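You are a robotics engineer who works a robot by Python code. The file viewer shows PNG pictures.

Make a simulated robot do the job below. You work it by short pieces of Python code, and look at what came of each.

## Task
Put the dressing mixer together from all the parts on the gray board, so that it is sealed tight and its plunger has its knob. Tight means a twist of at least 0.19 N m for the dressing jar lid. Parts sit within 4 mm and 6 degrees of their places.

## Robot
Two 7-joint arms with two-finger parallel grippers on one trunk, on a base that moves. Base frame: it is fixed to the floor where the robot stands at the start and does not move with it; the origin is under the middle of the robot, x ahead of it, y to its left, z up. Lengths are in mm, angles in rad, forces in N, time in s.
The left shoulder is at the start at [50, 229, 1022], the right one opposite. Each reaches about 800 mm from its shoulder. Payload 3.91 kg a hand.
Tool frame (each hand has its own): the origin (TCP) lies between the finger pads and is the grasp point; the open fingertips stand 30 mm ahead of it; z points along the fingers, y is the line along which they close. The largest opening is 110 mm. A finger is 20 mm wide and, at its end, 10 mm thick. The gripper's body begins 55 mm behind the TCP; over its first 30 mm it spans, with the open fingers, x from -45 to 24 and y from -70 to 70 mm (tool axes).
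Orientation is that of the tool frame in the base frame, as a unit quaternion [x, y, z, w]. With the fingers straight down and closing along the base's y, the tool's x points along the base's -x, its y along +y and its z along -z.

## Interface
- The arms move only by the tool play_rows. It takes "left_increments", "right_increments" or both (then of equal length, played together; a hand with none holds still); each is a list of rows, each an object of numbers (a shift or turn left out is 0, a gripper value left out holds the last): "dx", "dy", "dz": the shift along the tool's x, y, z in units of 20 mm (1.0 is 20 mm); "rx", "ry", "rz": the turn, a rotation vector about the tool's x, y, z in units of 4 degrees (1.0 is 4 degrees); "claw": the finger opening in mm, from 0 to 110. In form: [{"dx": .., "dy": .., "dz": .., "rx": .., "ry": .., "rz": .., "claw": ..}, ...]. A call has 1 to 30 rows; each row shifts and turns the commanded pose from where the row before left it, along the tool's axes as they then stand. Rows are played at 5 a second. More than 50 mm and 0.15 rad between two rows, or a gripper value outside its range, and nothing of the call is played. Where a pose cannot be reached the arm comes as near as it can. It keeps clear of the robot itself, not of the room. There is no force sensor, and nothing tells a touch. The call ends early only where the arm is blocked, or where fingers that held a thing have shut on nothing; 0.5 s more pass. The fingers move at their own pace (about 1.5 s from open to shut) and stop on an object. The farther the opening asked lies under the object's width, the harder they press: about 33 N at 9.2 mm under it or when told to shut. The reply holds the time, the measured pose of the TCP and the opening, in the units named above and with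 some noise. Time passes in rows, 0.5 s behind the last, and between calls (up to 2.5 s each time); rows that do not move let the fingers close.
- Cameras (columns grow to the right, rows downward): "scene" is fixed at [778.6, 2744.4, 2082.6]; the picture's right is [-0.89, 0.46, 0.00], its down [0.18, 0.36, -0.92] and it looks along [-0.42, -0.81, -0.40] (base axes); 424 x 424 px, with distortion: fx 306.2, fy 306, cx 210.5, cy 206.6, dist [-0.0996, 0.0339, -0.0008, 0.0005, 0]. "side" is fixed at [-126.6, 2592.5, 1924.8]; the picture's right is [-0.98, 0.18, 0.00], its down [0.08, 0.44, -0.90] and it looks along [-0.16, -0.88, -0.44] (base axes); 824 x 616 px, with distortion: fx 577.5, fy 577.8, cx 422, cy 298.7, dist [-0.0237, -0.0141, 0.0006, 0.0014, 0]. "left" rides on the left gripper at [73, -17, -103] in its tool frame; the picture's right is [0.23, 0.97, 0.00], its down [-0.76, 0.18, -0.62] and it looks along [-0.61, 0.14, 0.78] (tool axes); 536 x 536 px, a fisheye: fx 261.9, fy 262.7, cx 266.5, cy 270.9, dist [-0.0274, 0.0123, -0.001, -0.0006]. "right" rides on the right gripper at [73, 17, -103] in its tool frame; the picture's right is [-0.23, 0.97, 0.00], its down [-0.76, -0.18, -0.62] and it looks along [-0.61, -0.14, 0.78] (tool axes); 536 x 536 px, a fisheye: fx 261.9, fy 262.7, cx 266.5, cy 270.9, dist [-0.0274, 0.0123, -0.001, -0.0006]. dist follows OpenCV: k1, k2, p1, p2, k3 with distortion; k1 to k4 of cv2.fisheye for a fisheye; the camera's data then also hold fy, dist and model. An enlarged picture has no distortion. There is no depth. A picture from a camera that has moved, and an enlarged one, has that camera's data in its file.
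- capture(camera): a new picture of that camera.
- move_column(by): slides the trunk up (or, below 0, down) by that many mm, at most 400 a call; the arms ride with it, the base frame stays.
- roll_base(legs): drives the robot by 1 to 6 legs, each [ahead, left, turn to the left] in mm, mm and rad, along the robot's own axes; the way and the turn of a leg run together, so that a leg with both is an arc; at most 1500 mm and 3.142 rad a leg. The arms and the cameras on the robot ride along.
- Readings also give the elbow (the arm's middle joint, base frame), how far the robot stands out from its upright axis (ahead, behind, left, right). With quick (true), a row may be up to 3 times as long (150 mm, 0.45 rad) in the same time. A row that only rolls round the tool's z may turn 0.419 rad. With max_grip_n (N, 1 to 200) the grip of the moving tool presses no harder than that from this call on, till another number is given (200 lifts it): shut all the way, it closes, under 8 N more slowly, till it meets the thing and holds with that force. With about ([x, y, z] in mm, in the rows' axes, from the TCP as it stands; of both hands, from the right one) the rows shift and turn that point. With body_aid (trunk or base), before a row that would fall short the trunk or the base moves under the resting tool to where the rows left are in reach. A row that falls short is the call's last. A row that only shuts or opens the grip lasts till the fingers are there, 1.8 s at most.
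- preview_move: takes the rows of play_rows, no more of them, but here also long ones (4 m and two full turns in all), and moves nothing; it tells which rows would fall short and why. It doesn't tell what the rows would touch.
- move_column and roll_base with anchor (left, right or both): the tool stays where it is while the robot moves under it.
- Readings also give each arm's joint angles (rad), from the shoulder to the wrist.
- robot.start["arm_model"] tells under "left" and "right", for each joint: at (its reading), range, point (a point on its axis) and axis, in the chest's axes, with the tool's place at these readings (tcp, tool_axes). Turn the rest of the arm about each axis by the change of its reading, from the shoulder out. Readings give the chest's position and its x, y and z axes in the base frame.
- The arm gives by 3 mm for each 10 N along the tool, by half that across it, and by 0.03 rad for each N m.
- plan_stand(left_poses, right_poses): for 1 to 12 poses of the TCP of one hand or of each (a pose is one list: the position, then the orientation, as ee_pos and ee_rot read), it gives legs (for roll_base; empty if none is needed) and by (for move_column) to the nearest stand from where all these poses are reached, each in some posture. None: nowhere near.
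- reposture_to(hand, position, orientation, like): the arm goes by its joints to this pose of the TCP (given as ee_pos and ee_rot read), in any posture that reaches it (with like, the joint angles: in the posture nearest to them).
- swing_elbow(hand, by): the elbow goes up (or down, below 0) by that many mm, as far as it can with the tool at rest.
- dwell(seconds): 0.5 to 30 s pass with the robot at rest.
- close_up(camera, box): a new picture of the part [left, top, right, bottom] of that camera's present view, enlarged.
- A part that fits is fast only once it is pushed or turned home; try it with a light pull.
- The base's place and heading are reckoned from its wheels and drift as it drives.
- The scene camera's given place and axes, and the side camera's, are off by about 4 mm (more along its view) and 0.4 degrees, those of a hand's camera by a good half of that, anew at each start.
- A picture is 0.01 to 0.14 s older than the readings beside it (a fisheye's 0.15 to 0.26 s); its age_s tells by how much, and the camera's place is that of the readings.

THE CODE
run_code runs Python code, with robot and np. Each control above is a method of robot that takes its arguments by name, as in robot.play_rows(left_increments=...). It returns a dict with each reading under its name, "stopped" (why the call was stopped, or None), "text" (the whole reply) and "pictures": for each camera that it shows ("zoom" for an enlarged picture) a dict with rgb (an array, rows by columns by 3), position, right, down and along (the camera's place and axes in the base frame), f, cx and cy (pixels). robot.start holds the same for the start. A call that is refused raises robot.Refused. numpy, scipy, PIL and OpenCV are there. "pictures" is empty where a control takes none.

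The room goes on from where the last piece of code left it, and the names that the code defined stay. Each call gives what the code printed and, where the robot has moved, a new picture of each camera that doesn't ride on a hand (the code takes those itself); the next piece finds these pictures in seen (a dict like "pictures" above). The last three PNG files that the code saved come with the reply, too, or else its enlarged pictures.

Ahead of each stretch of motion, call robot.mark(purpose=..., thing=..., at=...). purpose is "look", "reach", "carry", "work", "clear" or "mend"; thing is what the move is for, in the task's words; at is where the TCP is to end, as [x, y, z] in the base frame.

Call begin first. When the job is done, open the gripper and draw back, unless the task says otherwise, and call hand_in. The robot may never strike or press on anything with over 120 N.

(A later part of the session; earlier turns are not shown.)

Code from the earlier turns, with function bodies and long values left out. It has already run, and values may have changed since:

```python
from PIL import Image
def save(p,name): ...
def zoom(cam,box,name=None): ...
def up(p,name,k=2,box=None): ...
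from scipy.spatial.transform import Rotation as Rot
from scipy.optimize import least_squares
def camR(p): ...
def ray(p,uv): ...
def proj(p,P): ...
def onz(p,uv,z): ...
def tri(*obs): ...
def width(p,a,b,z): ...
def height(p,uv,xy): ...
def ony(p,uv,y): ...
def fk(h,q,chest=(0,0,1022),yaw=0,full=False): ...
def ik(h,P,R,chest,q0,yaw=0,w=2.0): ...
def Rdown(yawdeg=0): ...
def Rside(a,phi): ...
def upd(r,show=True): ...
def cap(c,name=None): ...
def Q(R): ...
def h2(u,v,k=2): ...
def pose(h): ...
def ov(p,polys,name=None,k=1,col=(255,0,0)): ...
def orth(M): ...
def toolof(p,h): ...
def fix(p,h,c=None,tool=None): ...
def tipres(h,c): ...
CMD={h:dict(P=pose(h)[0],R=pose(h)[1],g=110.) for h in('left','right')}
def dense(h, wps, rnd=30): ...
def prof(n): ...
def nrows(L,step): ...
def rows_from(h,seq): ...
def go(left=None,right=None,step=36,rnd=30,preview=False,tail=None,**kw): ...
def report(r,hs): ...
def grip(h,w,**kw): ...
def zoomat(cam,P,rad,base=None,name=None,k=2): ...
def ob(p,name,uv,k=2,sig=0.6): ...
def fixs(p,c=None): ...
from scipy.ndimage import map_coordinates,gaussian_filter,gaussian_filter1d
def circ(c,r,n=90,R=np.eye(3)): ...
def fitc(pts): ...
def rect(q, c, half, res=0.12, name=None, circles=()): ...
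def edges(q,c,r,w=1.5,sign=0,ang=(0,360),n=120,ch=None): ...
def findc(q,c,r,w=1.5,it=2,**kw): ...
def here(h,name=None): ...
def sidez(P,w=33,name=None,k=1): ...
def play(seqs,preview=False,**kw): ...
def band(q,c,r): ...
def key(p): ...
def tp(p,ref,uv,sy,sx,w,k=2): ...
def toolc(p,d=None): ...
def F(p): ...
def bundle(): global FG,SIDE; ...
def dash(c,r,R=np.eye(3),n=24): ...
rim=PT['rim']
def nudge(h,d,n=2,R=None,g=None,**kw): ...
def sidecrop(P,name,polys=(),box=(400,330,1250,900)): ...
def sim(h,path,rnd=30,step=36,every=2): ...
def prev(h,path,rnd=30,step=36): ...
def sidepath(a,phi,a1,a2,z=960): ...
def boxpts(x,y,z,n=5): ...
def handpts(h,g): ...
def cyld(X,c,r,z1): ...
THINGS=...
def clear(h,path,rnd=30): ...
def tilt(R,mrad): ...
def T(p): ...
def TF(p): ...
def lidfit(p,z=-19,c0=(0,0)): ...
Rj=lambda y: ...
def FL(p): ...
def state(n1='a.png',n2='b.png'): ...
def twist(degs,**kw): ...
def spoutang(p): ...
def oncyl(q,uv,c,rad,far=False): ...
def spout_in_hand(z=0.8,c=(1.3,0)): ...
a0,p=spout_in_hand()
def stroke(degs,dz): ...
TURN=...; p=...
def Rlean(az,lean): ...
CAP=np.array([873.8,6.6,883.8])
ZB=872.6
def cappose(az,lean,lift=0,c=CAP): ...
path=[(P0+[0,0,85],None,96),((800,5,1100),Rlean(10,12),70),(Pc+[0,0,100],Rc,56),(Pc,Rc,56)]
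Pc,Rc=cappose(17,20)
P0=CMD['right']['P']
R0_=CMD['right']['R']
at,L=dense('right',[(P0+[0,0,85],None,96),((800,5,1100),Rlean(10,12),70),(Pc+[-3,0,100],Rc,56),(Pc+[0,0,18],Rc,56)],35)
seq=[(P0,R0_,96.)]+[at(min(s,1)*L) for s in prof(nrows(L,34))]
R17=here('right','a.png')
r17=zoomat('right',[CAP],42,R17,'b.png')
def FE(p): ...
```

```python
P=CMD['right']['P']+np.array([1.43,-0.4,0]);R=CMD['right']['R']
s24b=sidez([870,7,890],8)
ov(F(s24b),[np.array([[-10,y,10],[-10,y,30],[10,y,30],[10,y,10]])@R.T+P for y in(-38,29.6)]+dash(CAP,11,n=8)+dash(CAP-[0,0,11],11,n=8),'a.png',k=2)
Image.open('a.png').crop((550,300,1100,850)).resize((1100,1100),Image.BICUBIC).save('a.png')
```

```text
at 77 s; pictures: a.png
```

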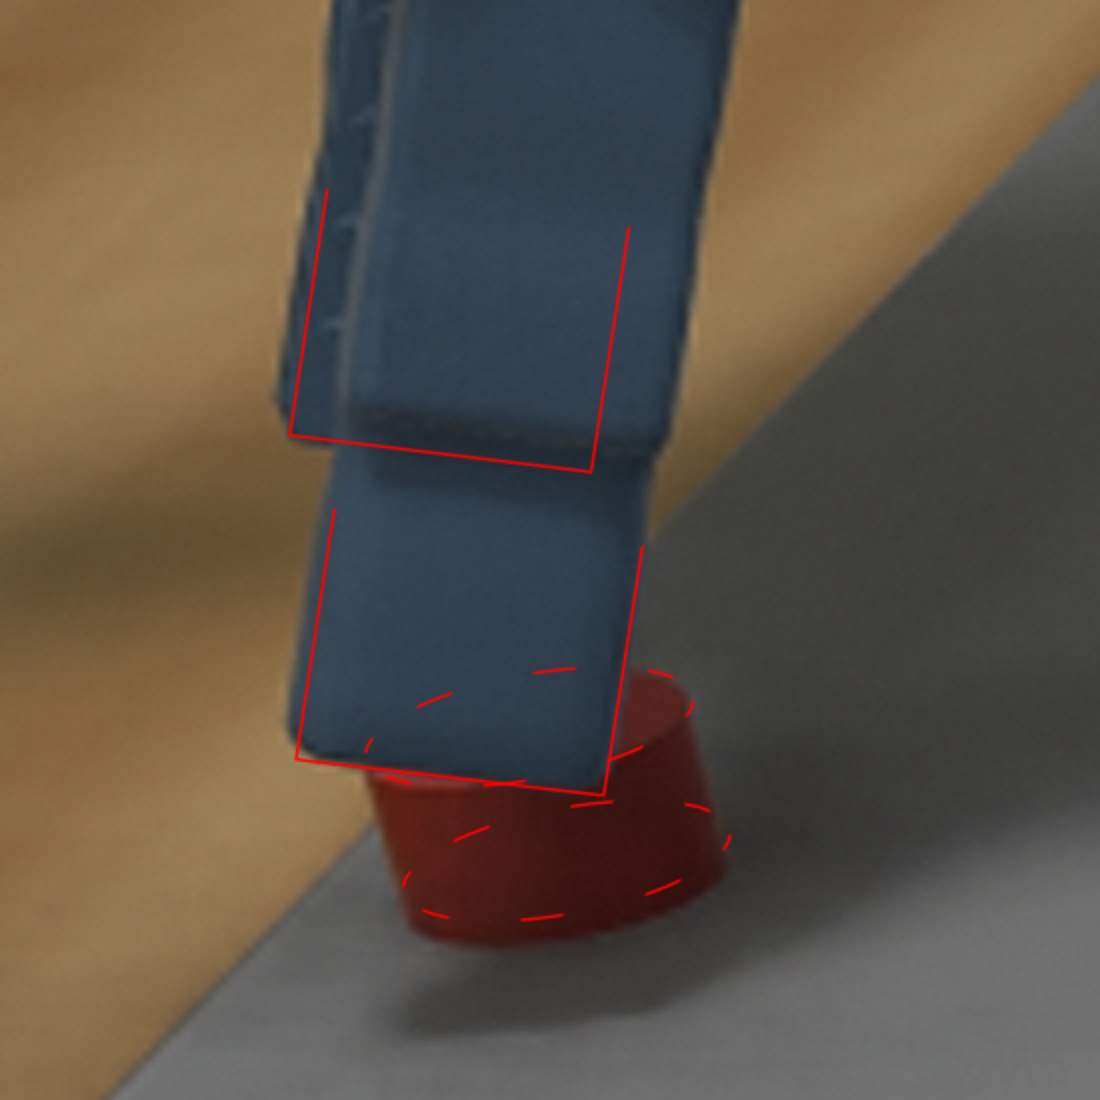

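```python
Pc,Rc=cappose(17,20,-1.0,c=[872.3,7.0,0])
robot.mark(purpose='reach',thing='spout cap',at=list(Pc))
r=go(right=[(Pc,None,52)],step=10,tail={'right':0},max_grip_n=30)
R18=here('right')
r18=zoomat('right',[CAP],30,R18,'a.png')
cfit=findc(T(r18),[872.3,7,883.8],11,w=3,it=3,ch=(-1,.5,.5)); print(cfit); CAPOFF=cfit[0]-CMD['right']['P']; print(CAPOFF)
s25=sidecrop([870,7,890],'b.png',box=(550,300,1100,850))
L19=here('left'); l21=zoomat('left',[[690,45,1020]],40,L19)
SP=np.array([677.7,39.4,1022.5])
ov(FL(l21),dash(SP,8,n=8)+dash(rim+[0,0,7],39.3)+dash(rim+[0,0,14],8,n=8),'c.png',k=2);
```

```text
t 79.0 stopped None
  left [693.9, 61.1, 961.8] [0.66, -0.343, 0.593, 0.308] 70.5 [0.634, 0.728, -1.189, 1.829, 2.257, 0.049, 1.744]
  right [865.1, 2.3, 905.6] [0.974, 0.147, 0.173, -0.027] 21.1 [1.51, 0.003, -2.101, 0.738, -1.367, 0.853, 0.464]
  err right [ 0.81 -2.25  1.39] [ 2.47 -2.13  3.19] chest [213.2, 36.4, 1222.2]
cam-tool [864.86   4.77 904.59] off [0.57 0.22 0.38] [ 2.69 -2.69  1.86]
(array([872.56,   7.21, 883.8 ]), np.float64(11.13), np.float64(0.04), 120)
[  8.28   2.66 -20.41]
cam-tool [692.82  61.39 961.81] off [-0.53  0.01  0.56] [ 1.28 -0.66  2.42]
at 79 s; pictures: scene, side, a.png, b.png, c.png
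```

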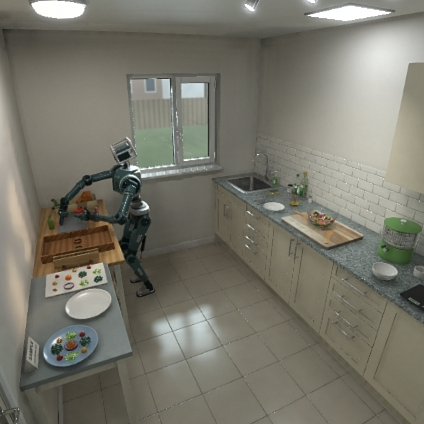

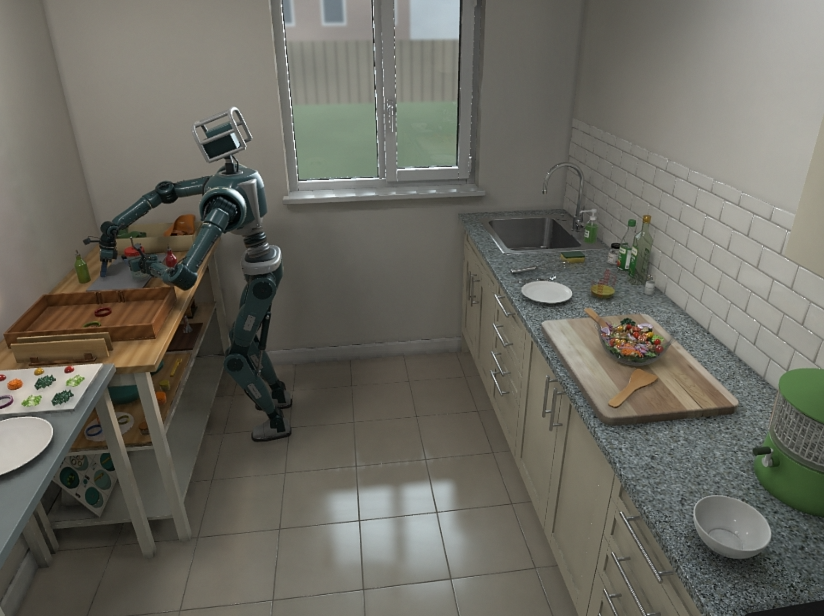

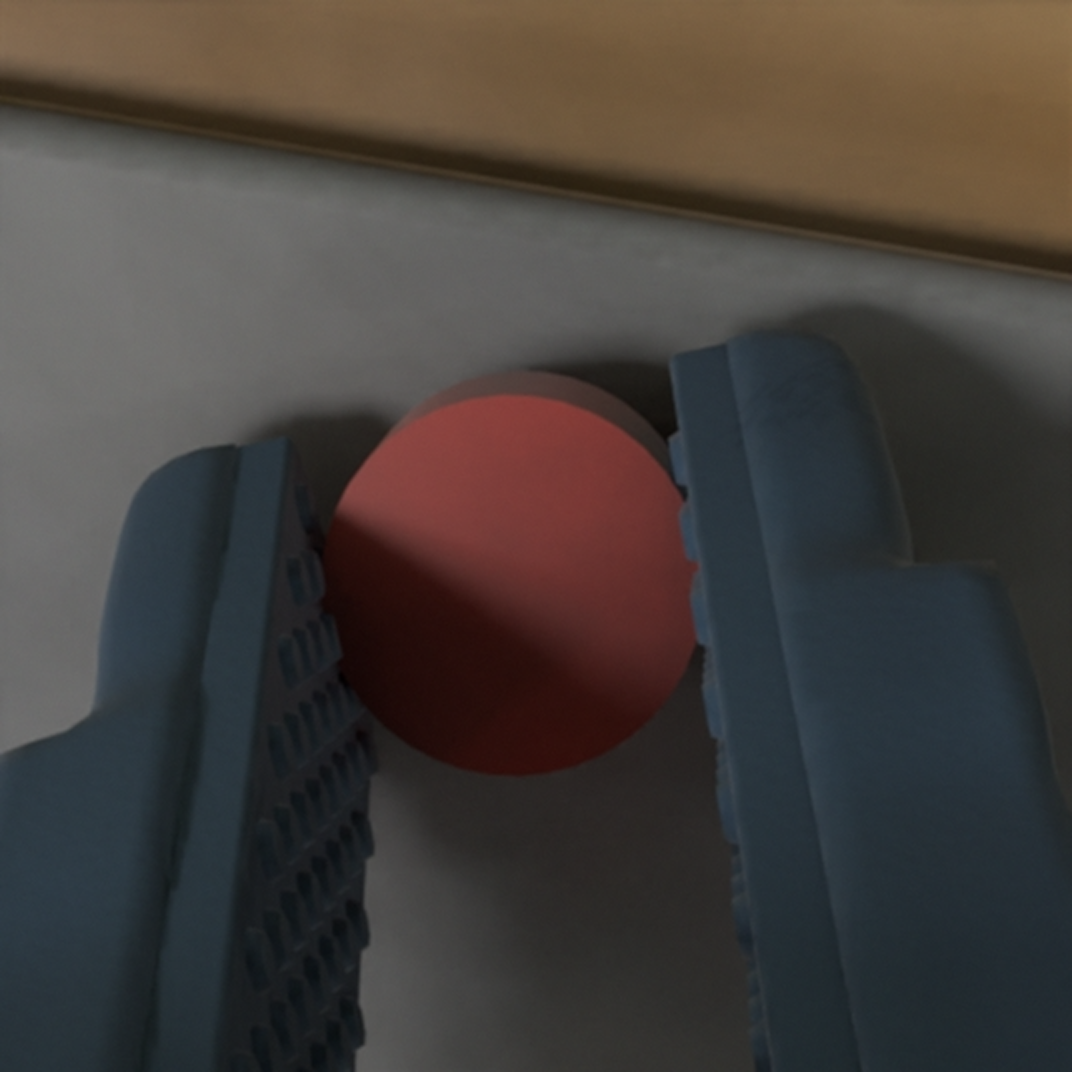

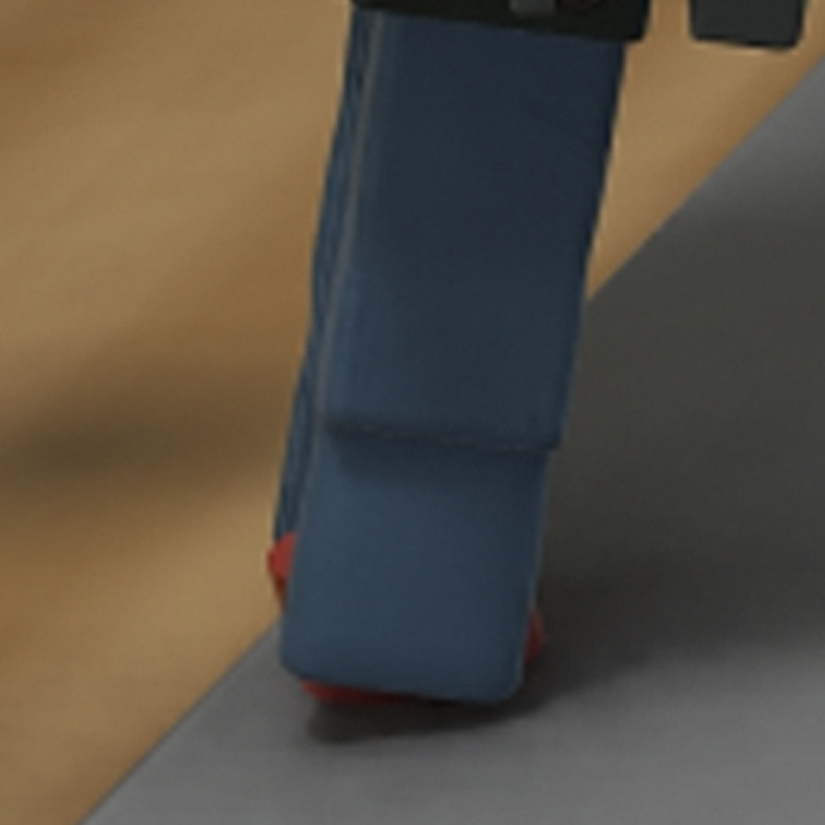

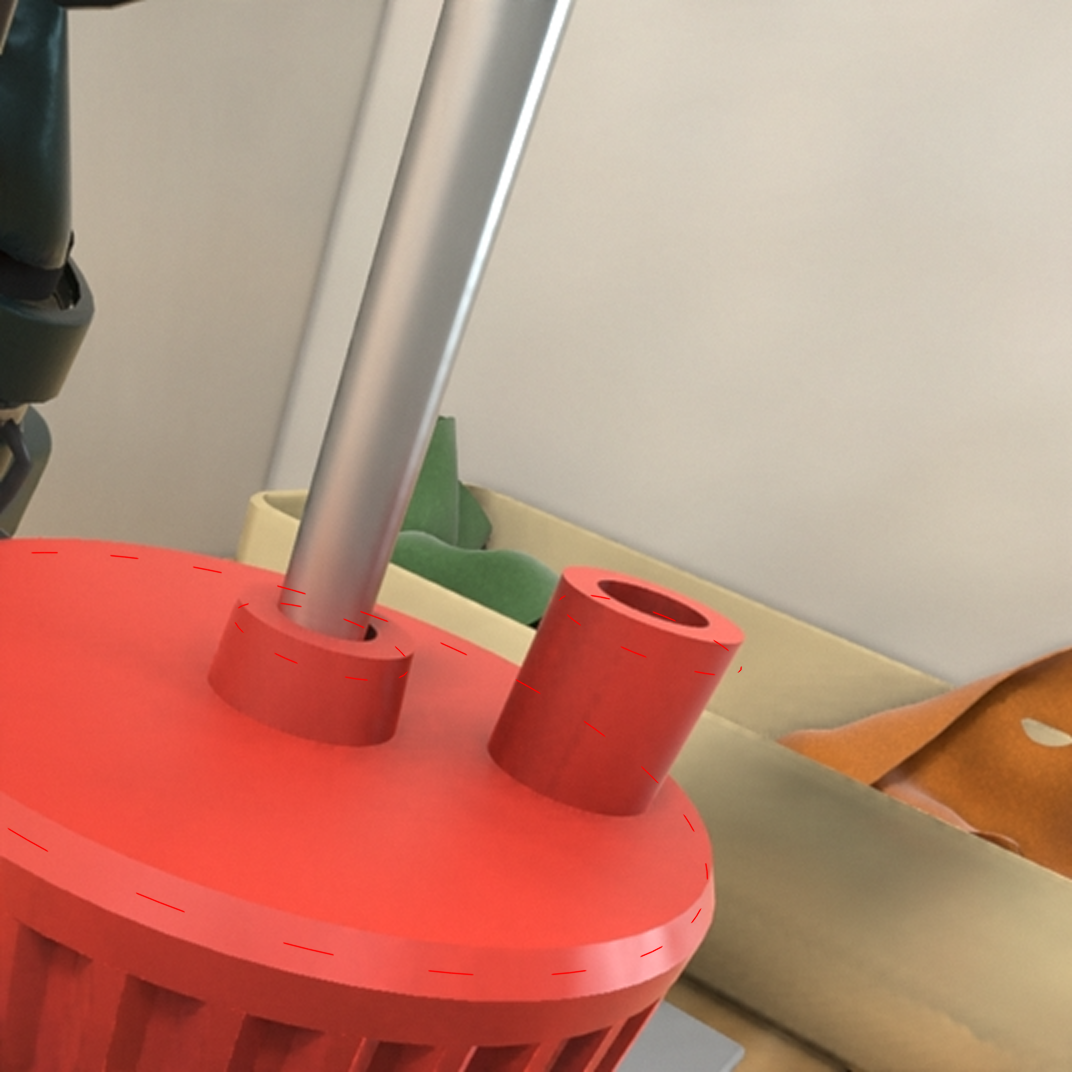

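```python
CB=CAPOFF-[0,0,13]
path=[(np.array(p)-CB,) for p in [(862,3,950),(790,-14,1045),(710,-14,1050),(683,15,1034)]]
clear('right',path,rnd=40); print(prev('right',path,rnd=40))
robot.mark(purpose='carry',thing='spout cap',at=list(np.array([677.9,39.6,1012])-CB))
r=go(right=path,rnd=40,step=32)
R19=here('right'); L20=here('left')
r19=zoomat('right',[[695,40,1015]],50,R19,'a.png')
l22=zoomat('left',[[682,30,1030]],30,L20,'b.png')
q=T(r19)
capc=findc(q,CMD['right']['P']+CAPOFF,11.1,w=1.5); print('cap',capc,capc[0]-CMD['right']['P'])
print('spout',findc(q,[677,39.6,1022.5],4.9,w=2.5,it=3,ch=(1,0,0)))
print('lid',findc(q,[700,51.9,1004.5],41.2,w=2.5,it=3,ch=(-1,.5,.5)))
```

```text
{'jar': 35, 'rod': 15, 'red': 102, 'redtop': 99, 'green': 42, 'greentop': 21, 'lid': 28, 'spout': 10} zmin 873 other hand 51
(12, 'every row is in reach')
t 82.1 stopped None
  left [694.0, 61.1, 961.8] [0.659, -0.344, 0.593, 0.309] 70.5 [0.635, 0.73, -1.19, 1.831, 2.258, 0.051, 1.744]
  right [674.9, 10.2, 1068.5] [0.974, 0.147, 0.173, -0.027] 20.8 [2.138, 0.295, -2.128, 1.869, -1.473, 0.942, 1.201]
  err right [ 0.18 -2.14  1.09] [ 2.47 -2.13  3.19] chest [213.2, 36.4, 1221.4]
cam-tool [ 673.66   13.38 1066.35] off [-1.06  1.04 -1.06] [ 2.9  -1.1   2.31]
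cam-tool [692.84  61.34 961.87] off [-0.51 -0.03  0.61] [ 0.97 -1.29  2.03]
cap (array([ 683.08,   15.06, 1047.  ]), np.float64(11.1), np.float64(0.04), 120) [  8.36   2.72 -20.41]
spout (array([ 678.71,   39.67, 1022.5 ]), np.float64(4.46), np.float64(0.19), 81)
lid (array([ 700.6 ,   52.68, 1004.5 ]), np.float64(41.19), np.float64(0.03), 99)
at 82 s; pictures: scene, side, a.png, b.png
```

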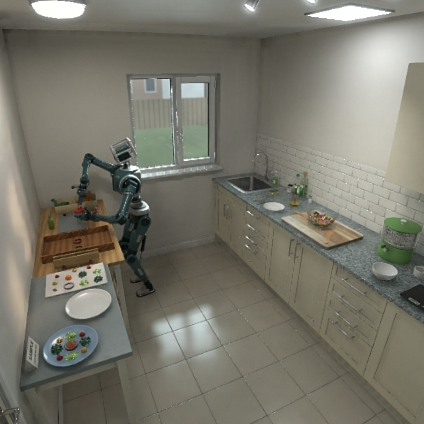

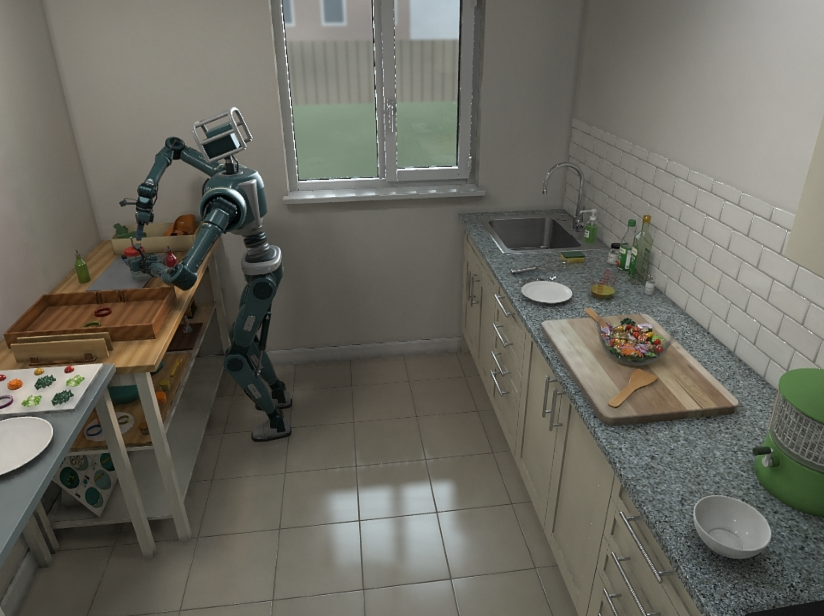

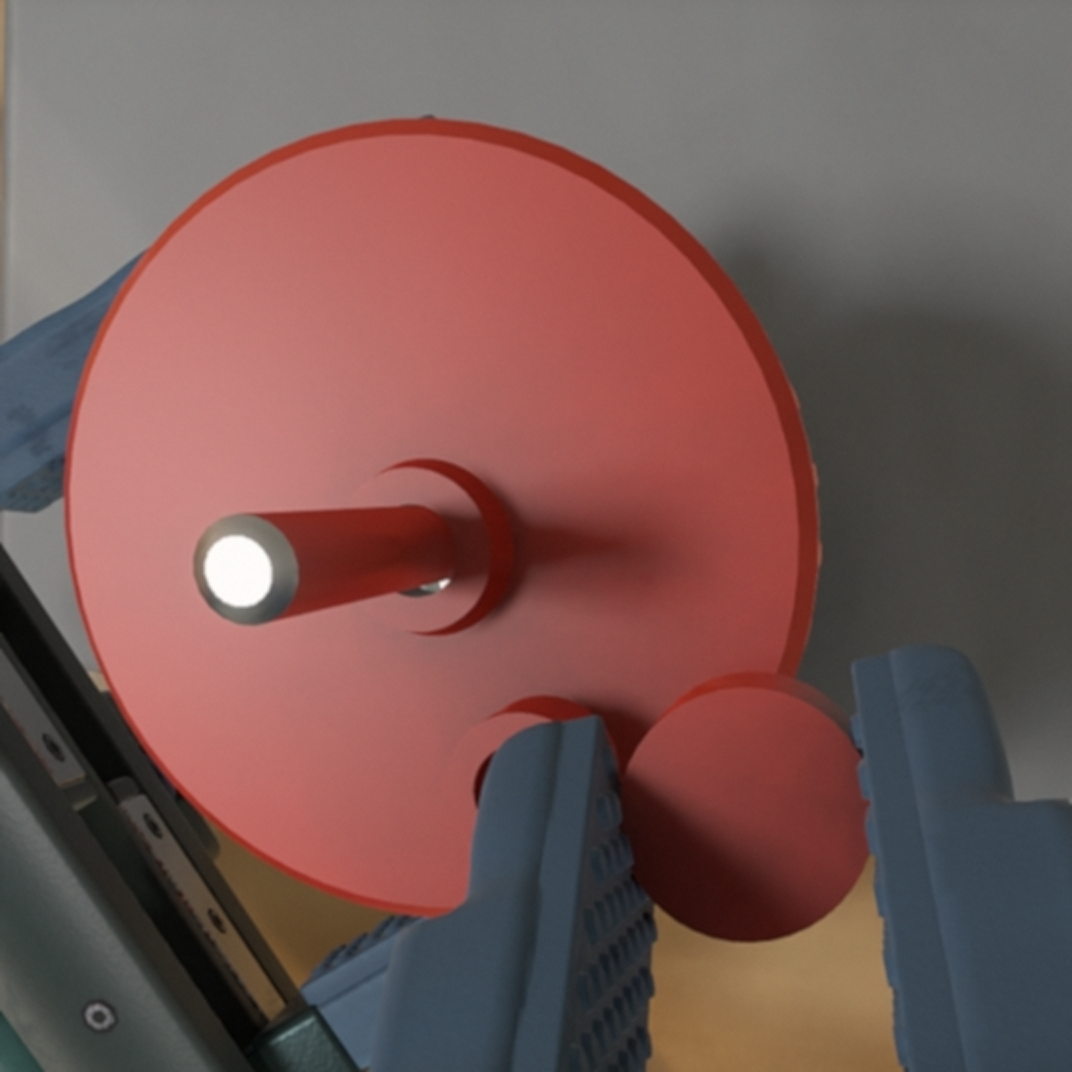

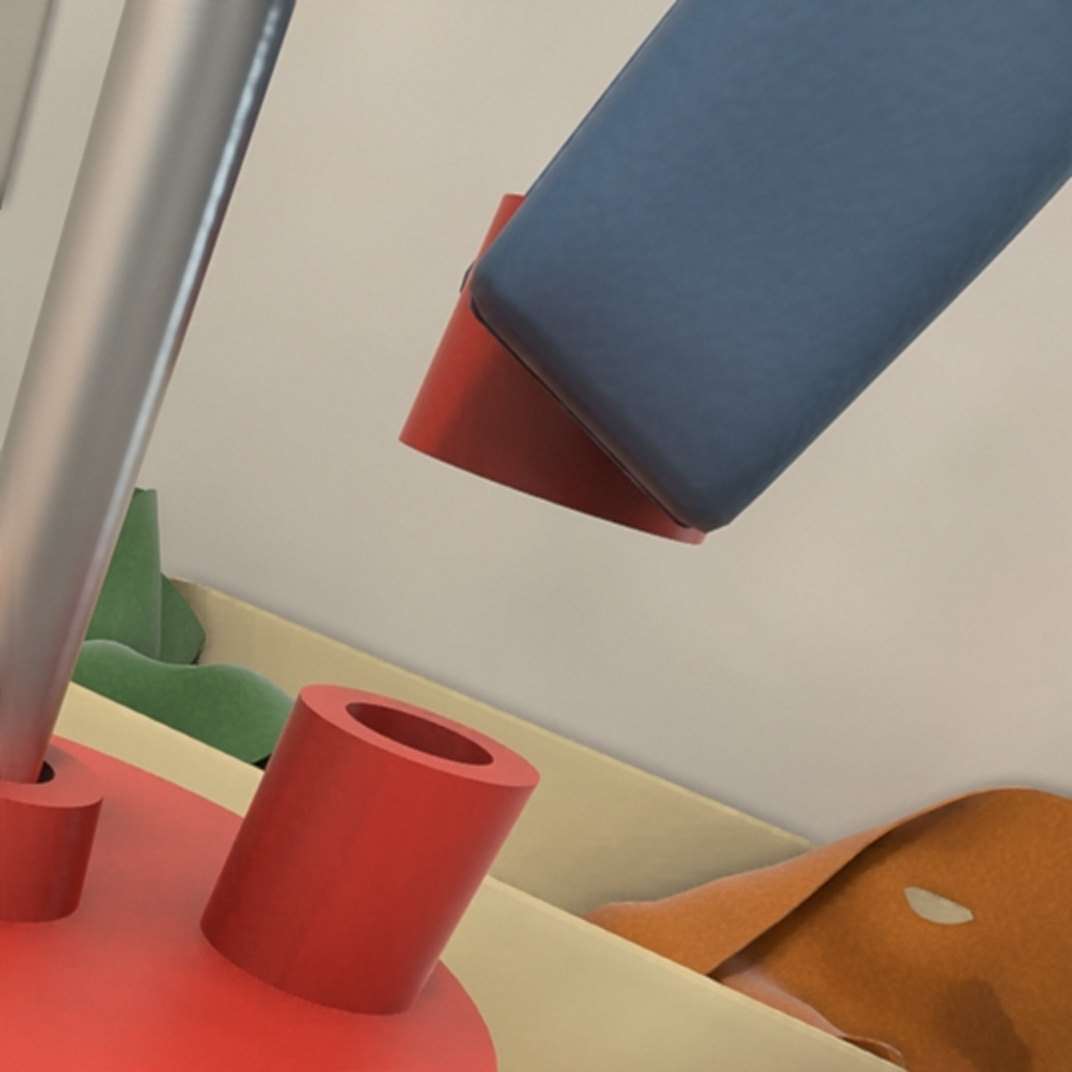

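```python
q=T(r19)
pts=[((474,790),1022.5,4.9),((480,765),1022.5,4.9),((494,751),1022.5,4.9),((521,712),1022.5,8.05),((550,718),1022.5,8.05),((490,720),1022.5,8.05),((545,696),1007.5,8.05),((580,705),1007.5,8.05),((620,762),1007.5,8.05)]
X=np.array([onz(q,h2(*uv),z)[:2] for uv,z,_ in pts]); rr=np.array([p[2] for p in pts])
s=least_squares(lambda c:np.linalg.norm(X-c,axis=1)-rr,[678,40]); print(s.x,s.fun); lidc=np.array([700.6,52.68]); SPD=s.x-lidc; print(SPD,np.linalg.norm(SPD),np.degrees(np.arctan2(SPD[1],SPD[0]))%360)
tgt=np.r_[s.x,1022.5+2.5]-np.array([8.36,2.72,-33.4])
robot.mark(purpose='carry',thing='spout cap',at=list(tgt))
r=go(right=[(tgt+[0,0,6],),(tgt,)],step=14,rnd=6)
def capstate():
    Rr=here('right'); Ll=here('left')
    rz=zoomat('right',[[695,45,1015]],48,Rr); lz=zoomat('left',[[678,40,1022]],20,Ll)
    q=T(rz); capc=findc(q,CMD['right']['P']+CAPOFF,11.1,w=1.5); lid=findc(q,[700.6,52.6,1004.5],41.2,w=2.5,it=3,ch=(-1,.5,.5))
    print('cap',capc,capc[0]-CMD['right']['P'],'lid',lid,'cap-spout',capc[0][:2]-lid[0][:2]-SPD)
    up(rz,'a.png',2)
    ov(FL(lz),[np.array([SPL+[0,0,-15],SPL+[0,0,20]])+s*np.array([.976,.217,0]) for s in(-11.1,-8,0,8,11.1)],'b.png',k=2,col=(255,255,0))
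    return rz,lz
o,d=ray(FL(l22),h2(420,734)); SPL=o+d*((np.array([677.9,39.6])-o[:2])@d[:2])/(d[:2]@d[:2]); print(SPL)
r20,l23=capstate()
```

```text
[678.54  38.99] [ 0.04  0.13  0.1   0.09  0.15 -0.16 -0.16 -0.09  0.12]
[-22.06 -13.69] 25.96813435134897 211.82445932001082
t 83.2 stopped None
  left [693.9, 61.1, 961.8] [0.659, -0.343, 0.594, 0.309] 70.5 [0.635, 0.73, -1.19, 1.831, 2.258, 0.051, 1.744]
  right [670.0, 36.5, 1059.9] [0.974, 0.146, 0.173, -0.027] 20.8 [2.112, 0.22, -2.112, 1.834, -1.485, 0.941, 1.253]
  err right [-0.18  0.23  1.5 ] [ 2.81 -2.08  1.24] chest [213.3, 36.4, 1221.4]
[ 678.43   39.7  1024.59]
cam-tool [ 670.15   36.84 1057.67] off [-0.03  0.57 -0.73] [ 1.22 -0.2   3.25]
cam-tool [692.77  61.42 961.8 ] off [-0.58  0.05  0.55] [ 0.6  -1.41  2.24]
cap (array([ 678.55,   38.99, 1037.99]), np.float64(11.12), np.float64(0.05), 120) [  8.38   2.72 -20.41] lid (array([ 700.62,   51.52, 1004.5 ]), np.float64(40.76), np.float64(0.02), 94) cap-spout [0.   1.17]
at 83 s; pictures: scene, side, a.png, b.png
```

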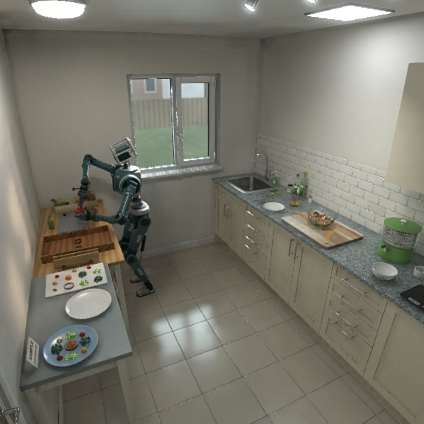

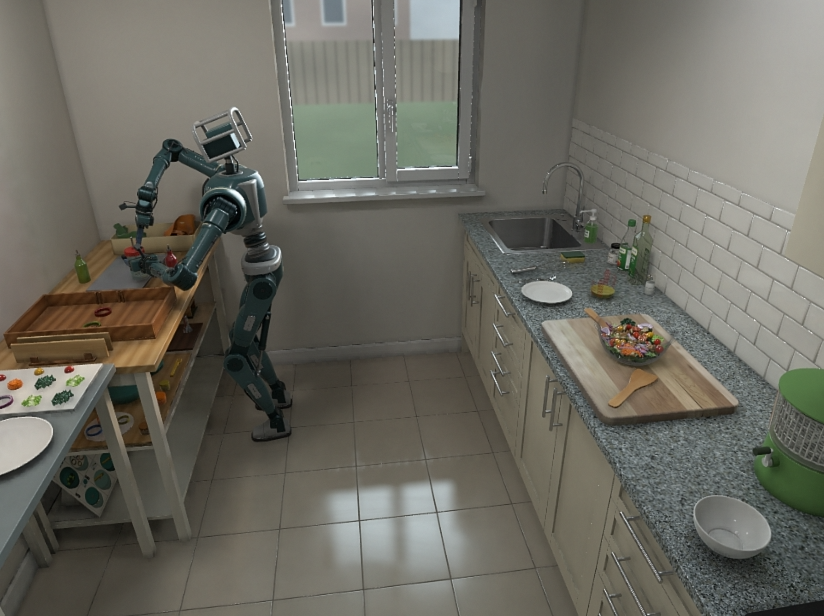

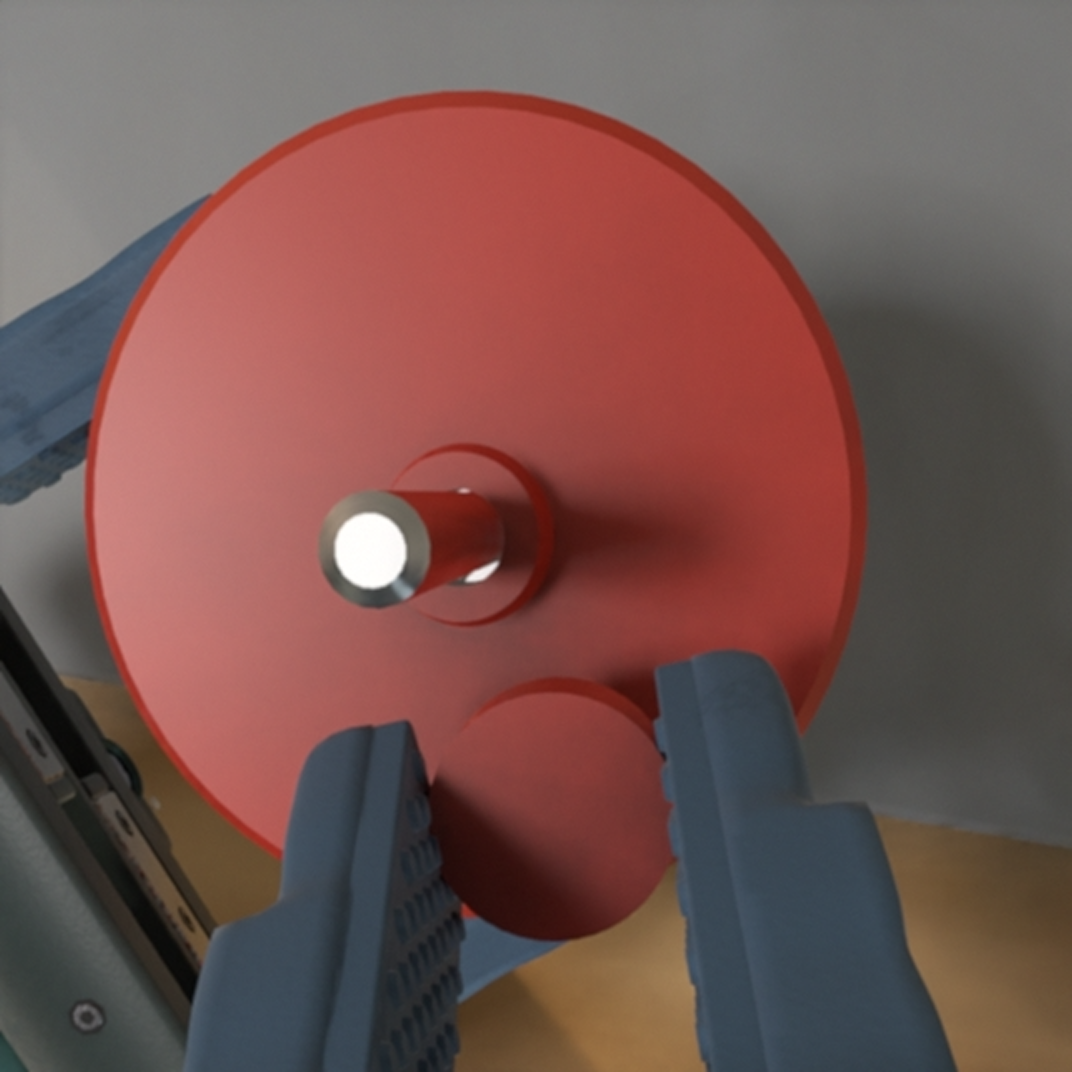

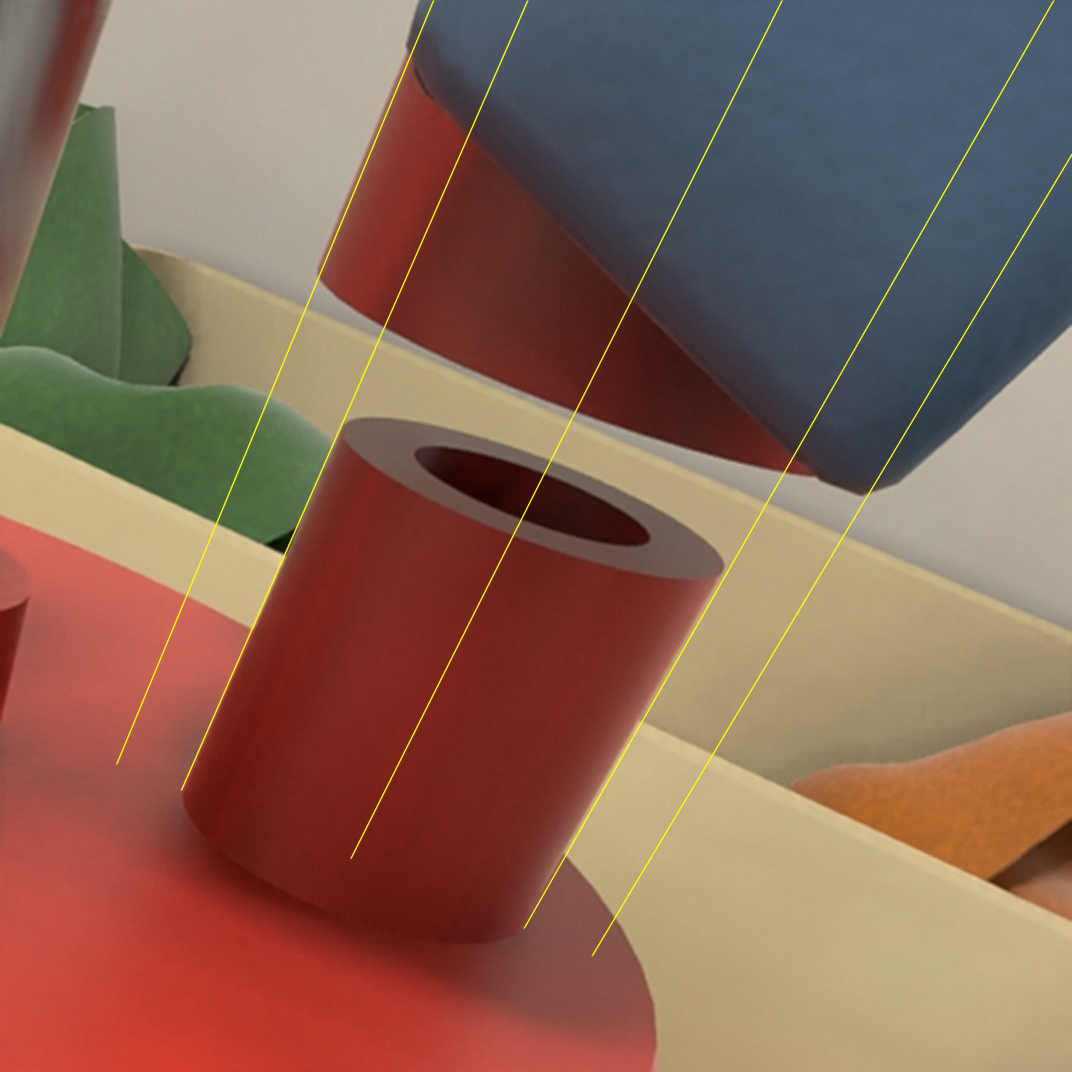

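```python
robot.mark(purpose='carry',thing='spout cap',at=list(CMD['right']['P']+[0,-0.95,-3.2]))
r=nudge('right',[0,-0.95,-3.2])
r21,l24=capstate()
```

```text
t 83.9 stopped None
  left [694.0, 61.1, 961.8] [0.659, -0.343, 0.594, 0.309] 70.5 [0.635, 0.73, -1.19, 1.831, 2.258, 0.051, 1.744]
  right [670.1, 34.3, 1055.9] [0.974, 0.146, 0.173, -0.027] 20.8 [2.107, 0.22, -2.119, 1.836, -1.494, 0.935, 1.257]
  err right [-0.08 -1.02  0.7 ] [ 2.81 -2.08  1.24] chest [213.3, 36.5, 1221.4]
cam-tool [ 670.49   35.05 1056.26] off [ 0.31 -0.27  1.06] [ 1.19 -0.51  2.98]
cam-tool [692.87  61.43 961.79] off [-0.49  0.05  0.54] [ 0.67 -1.36  2.24]
cap (array([ 678.5 ,   37.99, 1034.79]), np.float64(11.13), np.float64(0.04), 120) [  8.33   2.67 -20.41] lid (array([ 701.29,   51.82, 1004.5 ]), np.float64(41.1), np.float64(0.01), 96) cap-spout [-0.72 -0.14]
at 84 s; pictures: scene, side, a.png, b.png
```

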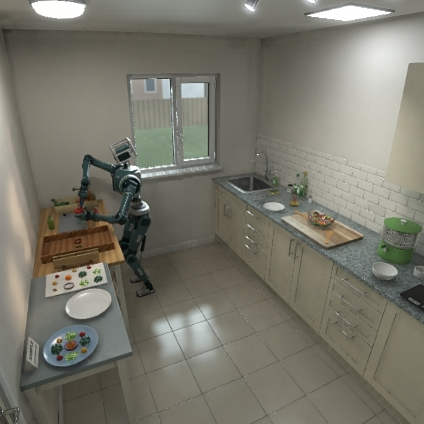

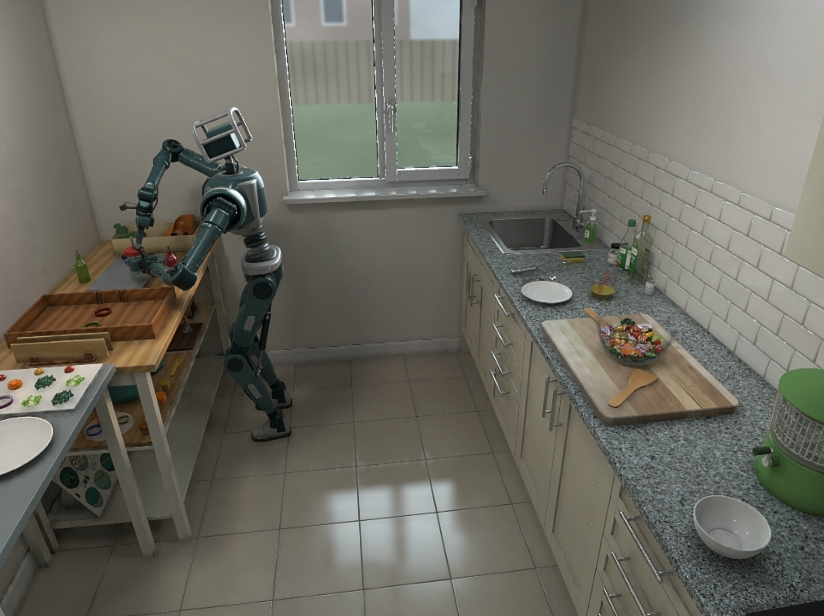

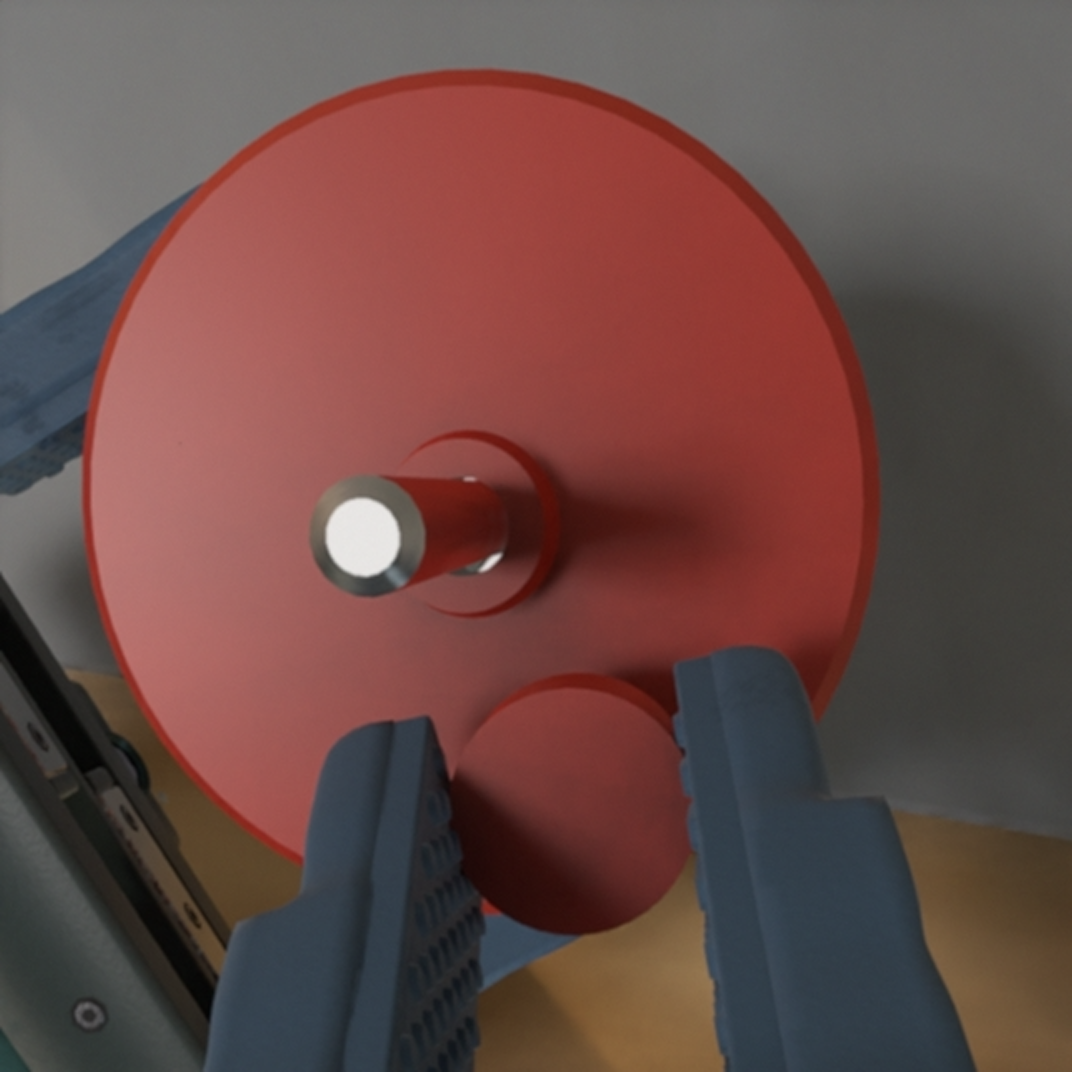

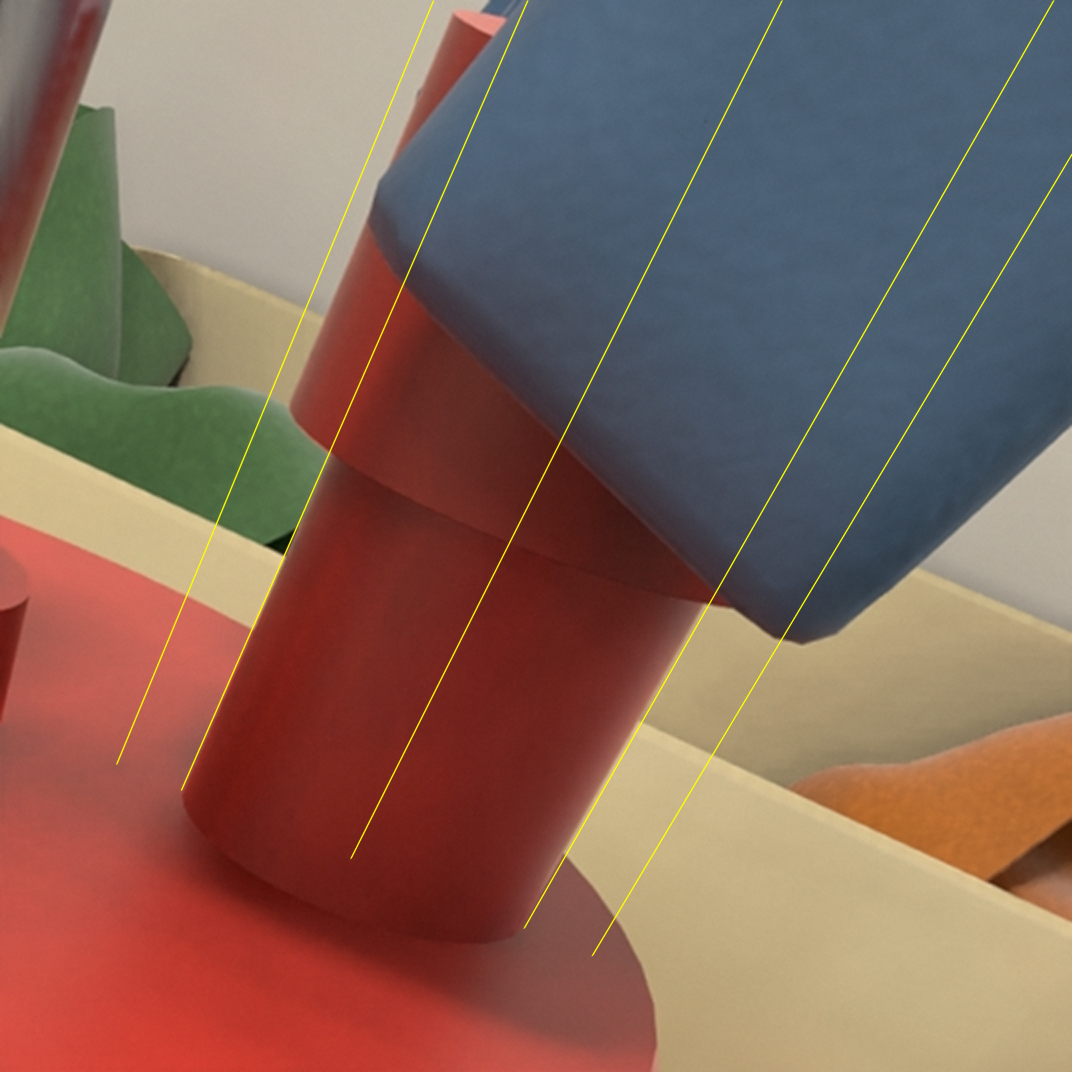

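```python
P0=CMD['right']['P'];Rr=CMD['right']['R']
robot.mark(purpose='work',thing='spout cap',at=list(P0+[0.8,0.15,-11]))
r=play({'right':[(P0+[0.8,0.15,z],Rr,0.) for z in(-0.1,-1.5,-4.5,-8,-11)]})
r22,l25=capstate()
def capz(l,uv):
    o,d=ray(FL(l),h2(*uv)); c=SPL[:2]+11*np.array([.976,.217]); return (o+d*((c-o[:2])@d[:2])/(d[:2]@d[:2]))[2]-SPL[2]
print(capz(l23,(317,272)),capz(l24,(290,408)),capz(l24,(453,14)))
```

```text
t 85.1 stopped None
  left [694.0, 61.0, 961.8] [0.659, -0.343, 0.594, 0.308] 70.5 [0.635, 0.728, -1.19, 1.829, 2.258, 0.051, 1.744]
  right [670.7, 35.1, 1049.7] [0.973, 0.147, 0.173, -0.028] 20.8 [2.093, 0.218, -2.128, 1.836, -1.515, 0.923, 1.269]
  err right [-0.28 -0.37  5.5 ] [ 4.47 -2.19  3.82] chest [212.6, 36.4, 1221.5]
cam-tool [ 669.88   34.83 1047.75] off [-1.1  -0.63  3.55] [ 4.48 -1.29  3.28]
cam-tool [692.82  61.38 961.86] off [-0.53  0.01  0.61] [ 1.04 -1.35  2.86]
cap (array([ 679.33,   38.16, 1023.79]), np.float64(11.14), np.float64(0.04), 120) [  8.35   2.7  -20.41] lid (array([ 701.33,   51.65, 1004.5 ]), np.float64(40.35), np.float64(0.02), 105) cap-spout [0.06 0.2 ]
4.374633340934224 -0.12281696311015367 12.893004116512884
at 85 s; pictures: scene, side, a.png, b.png
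```

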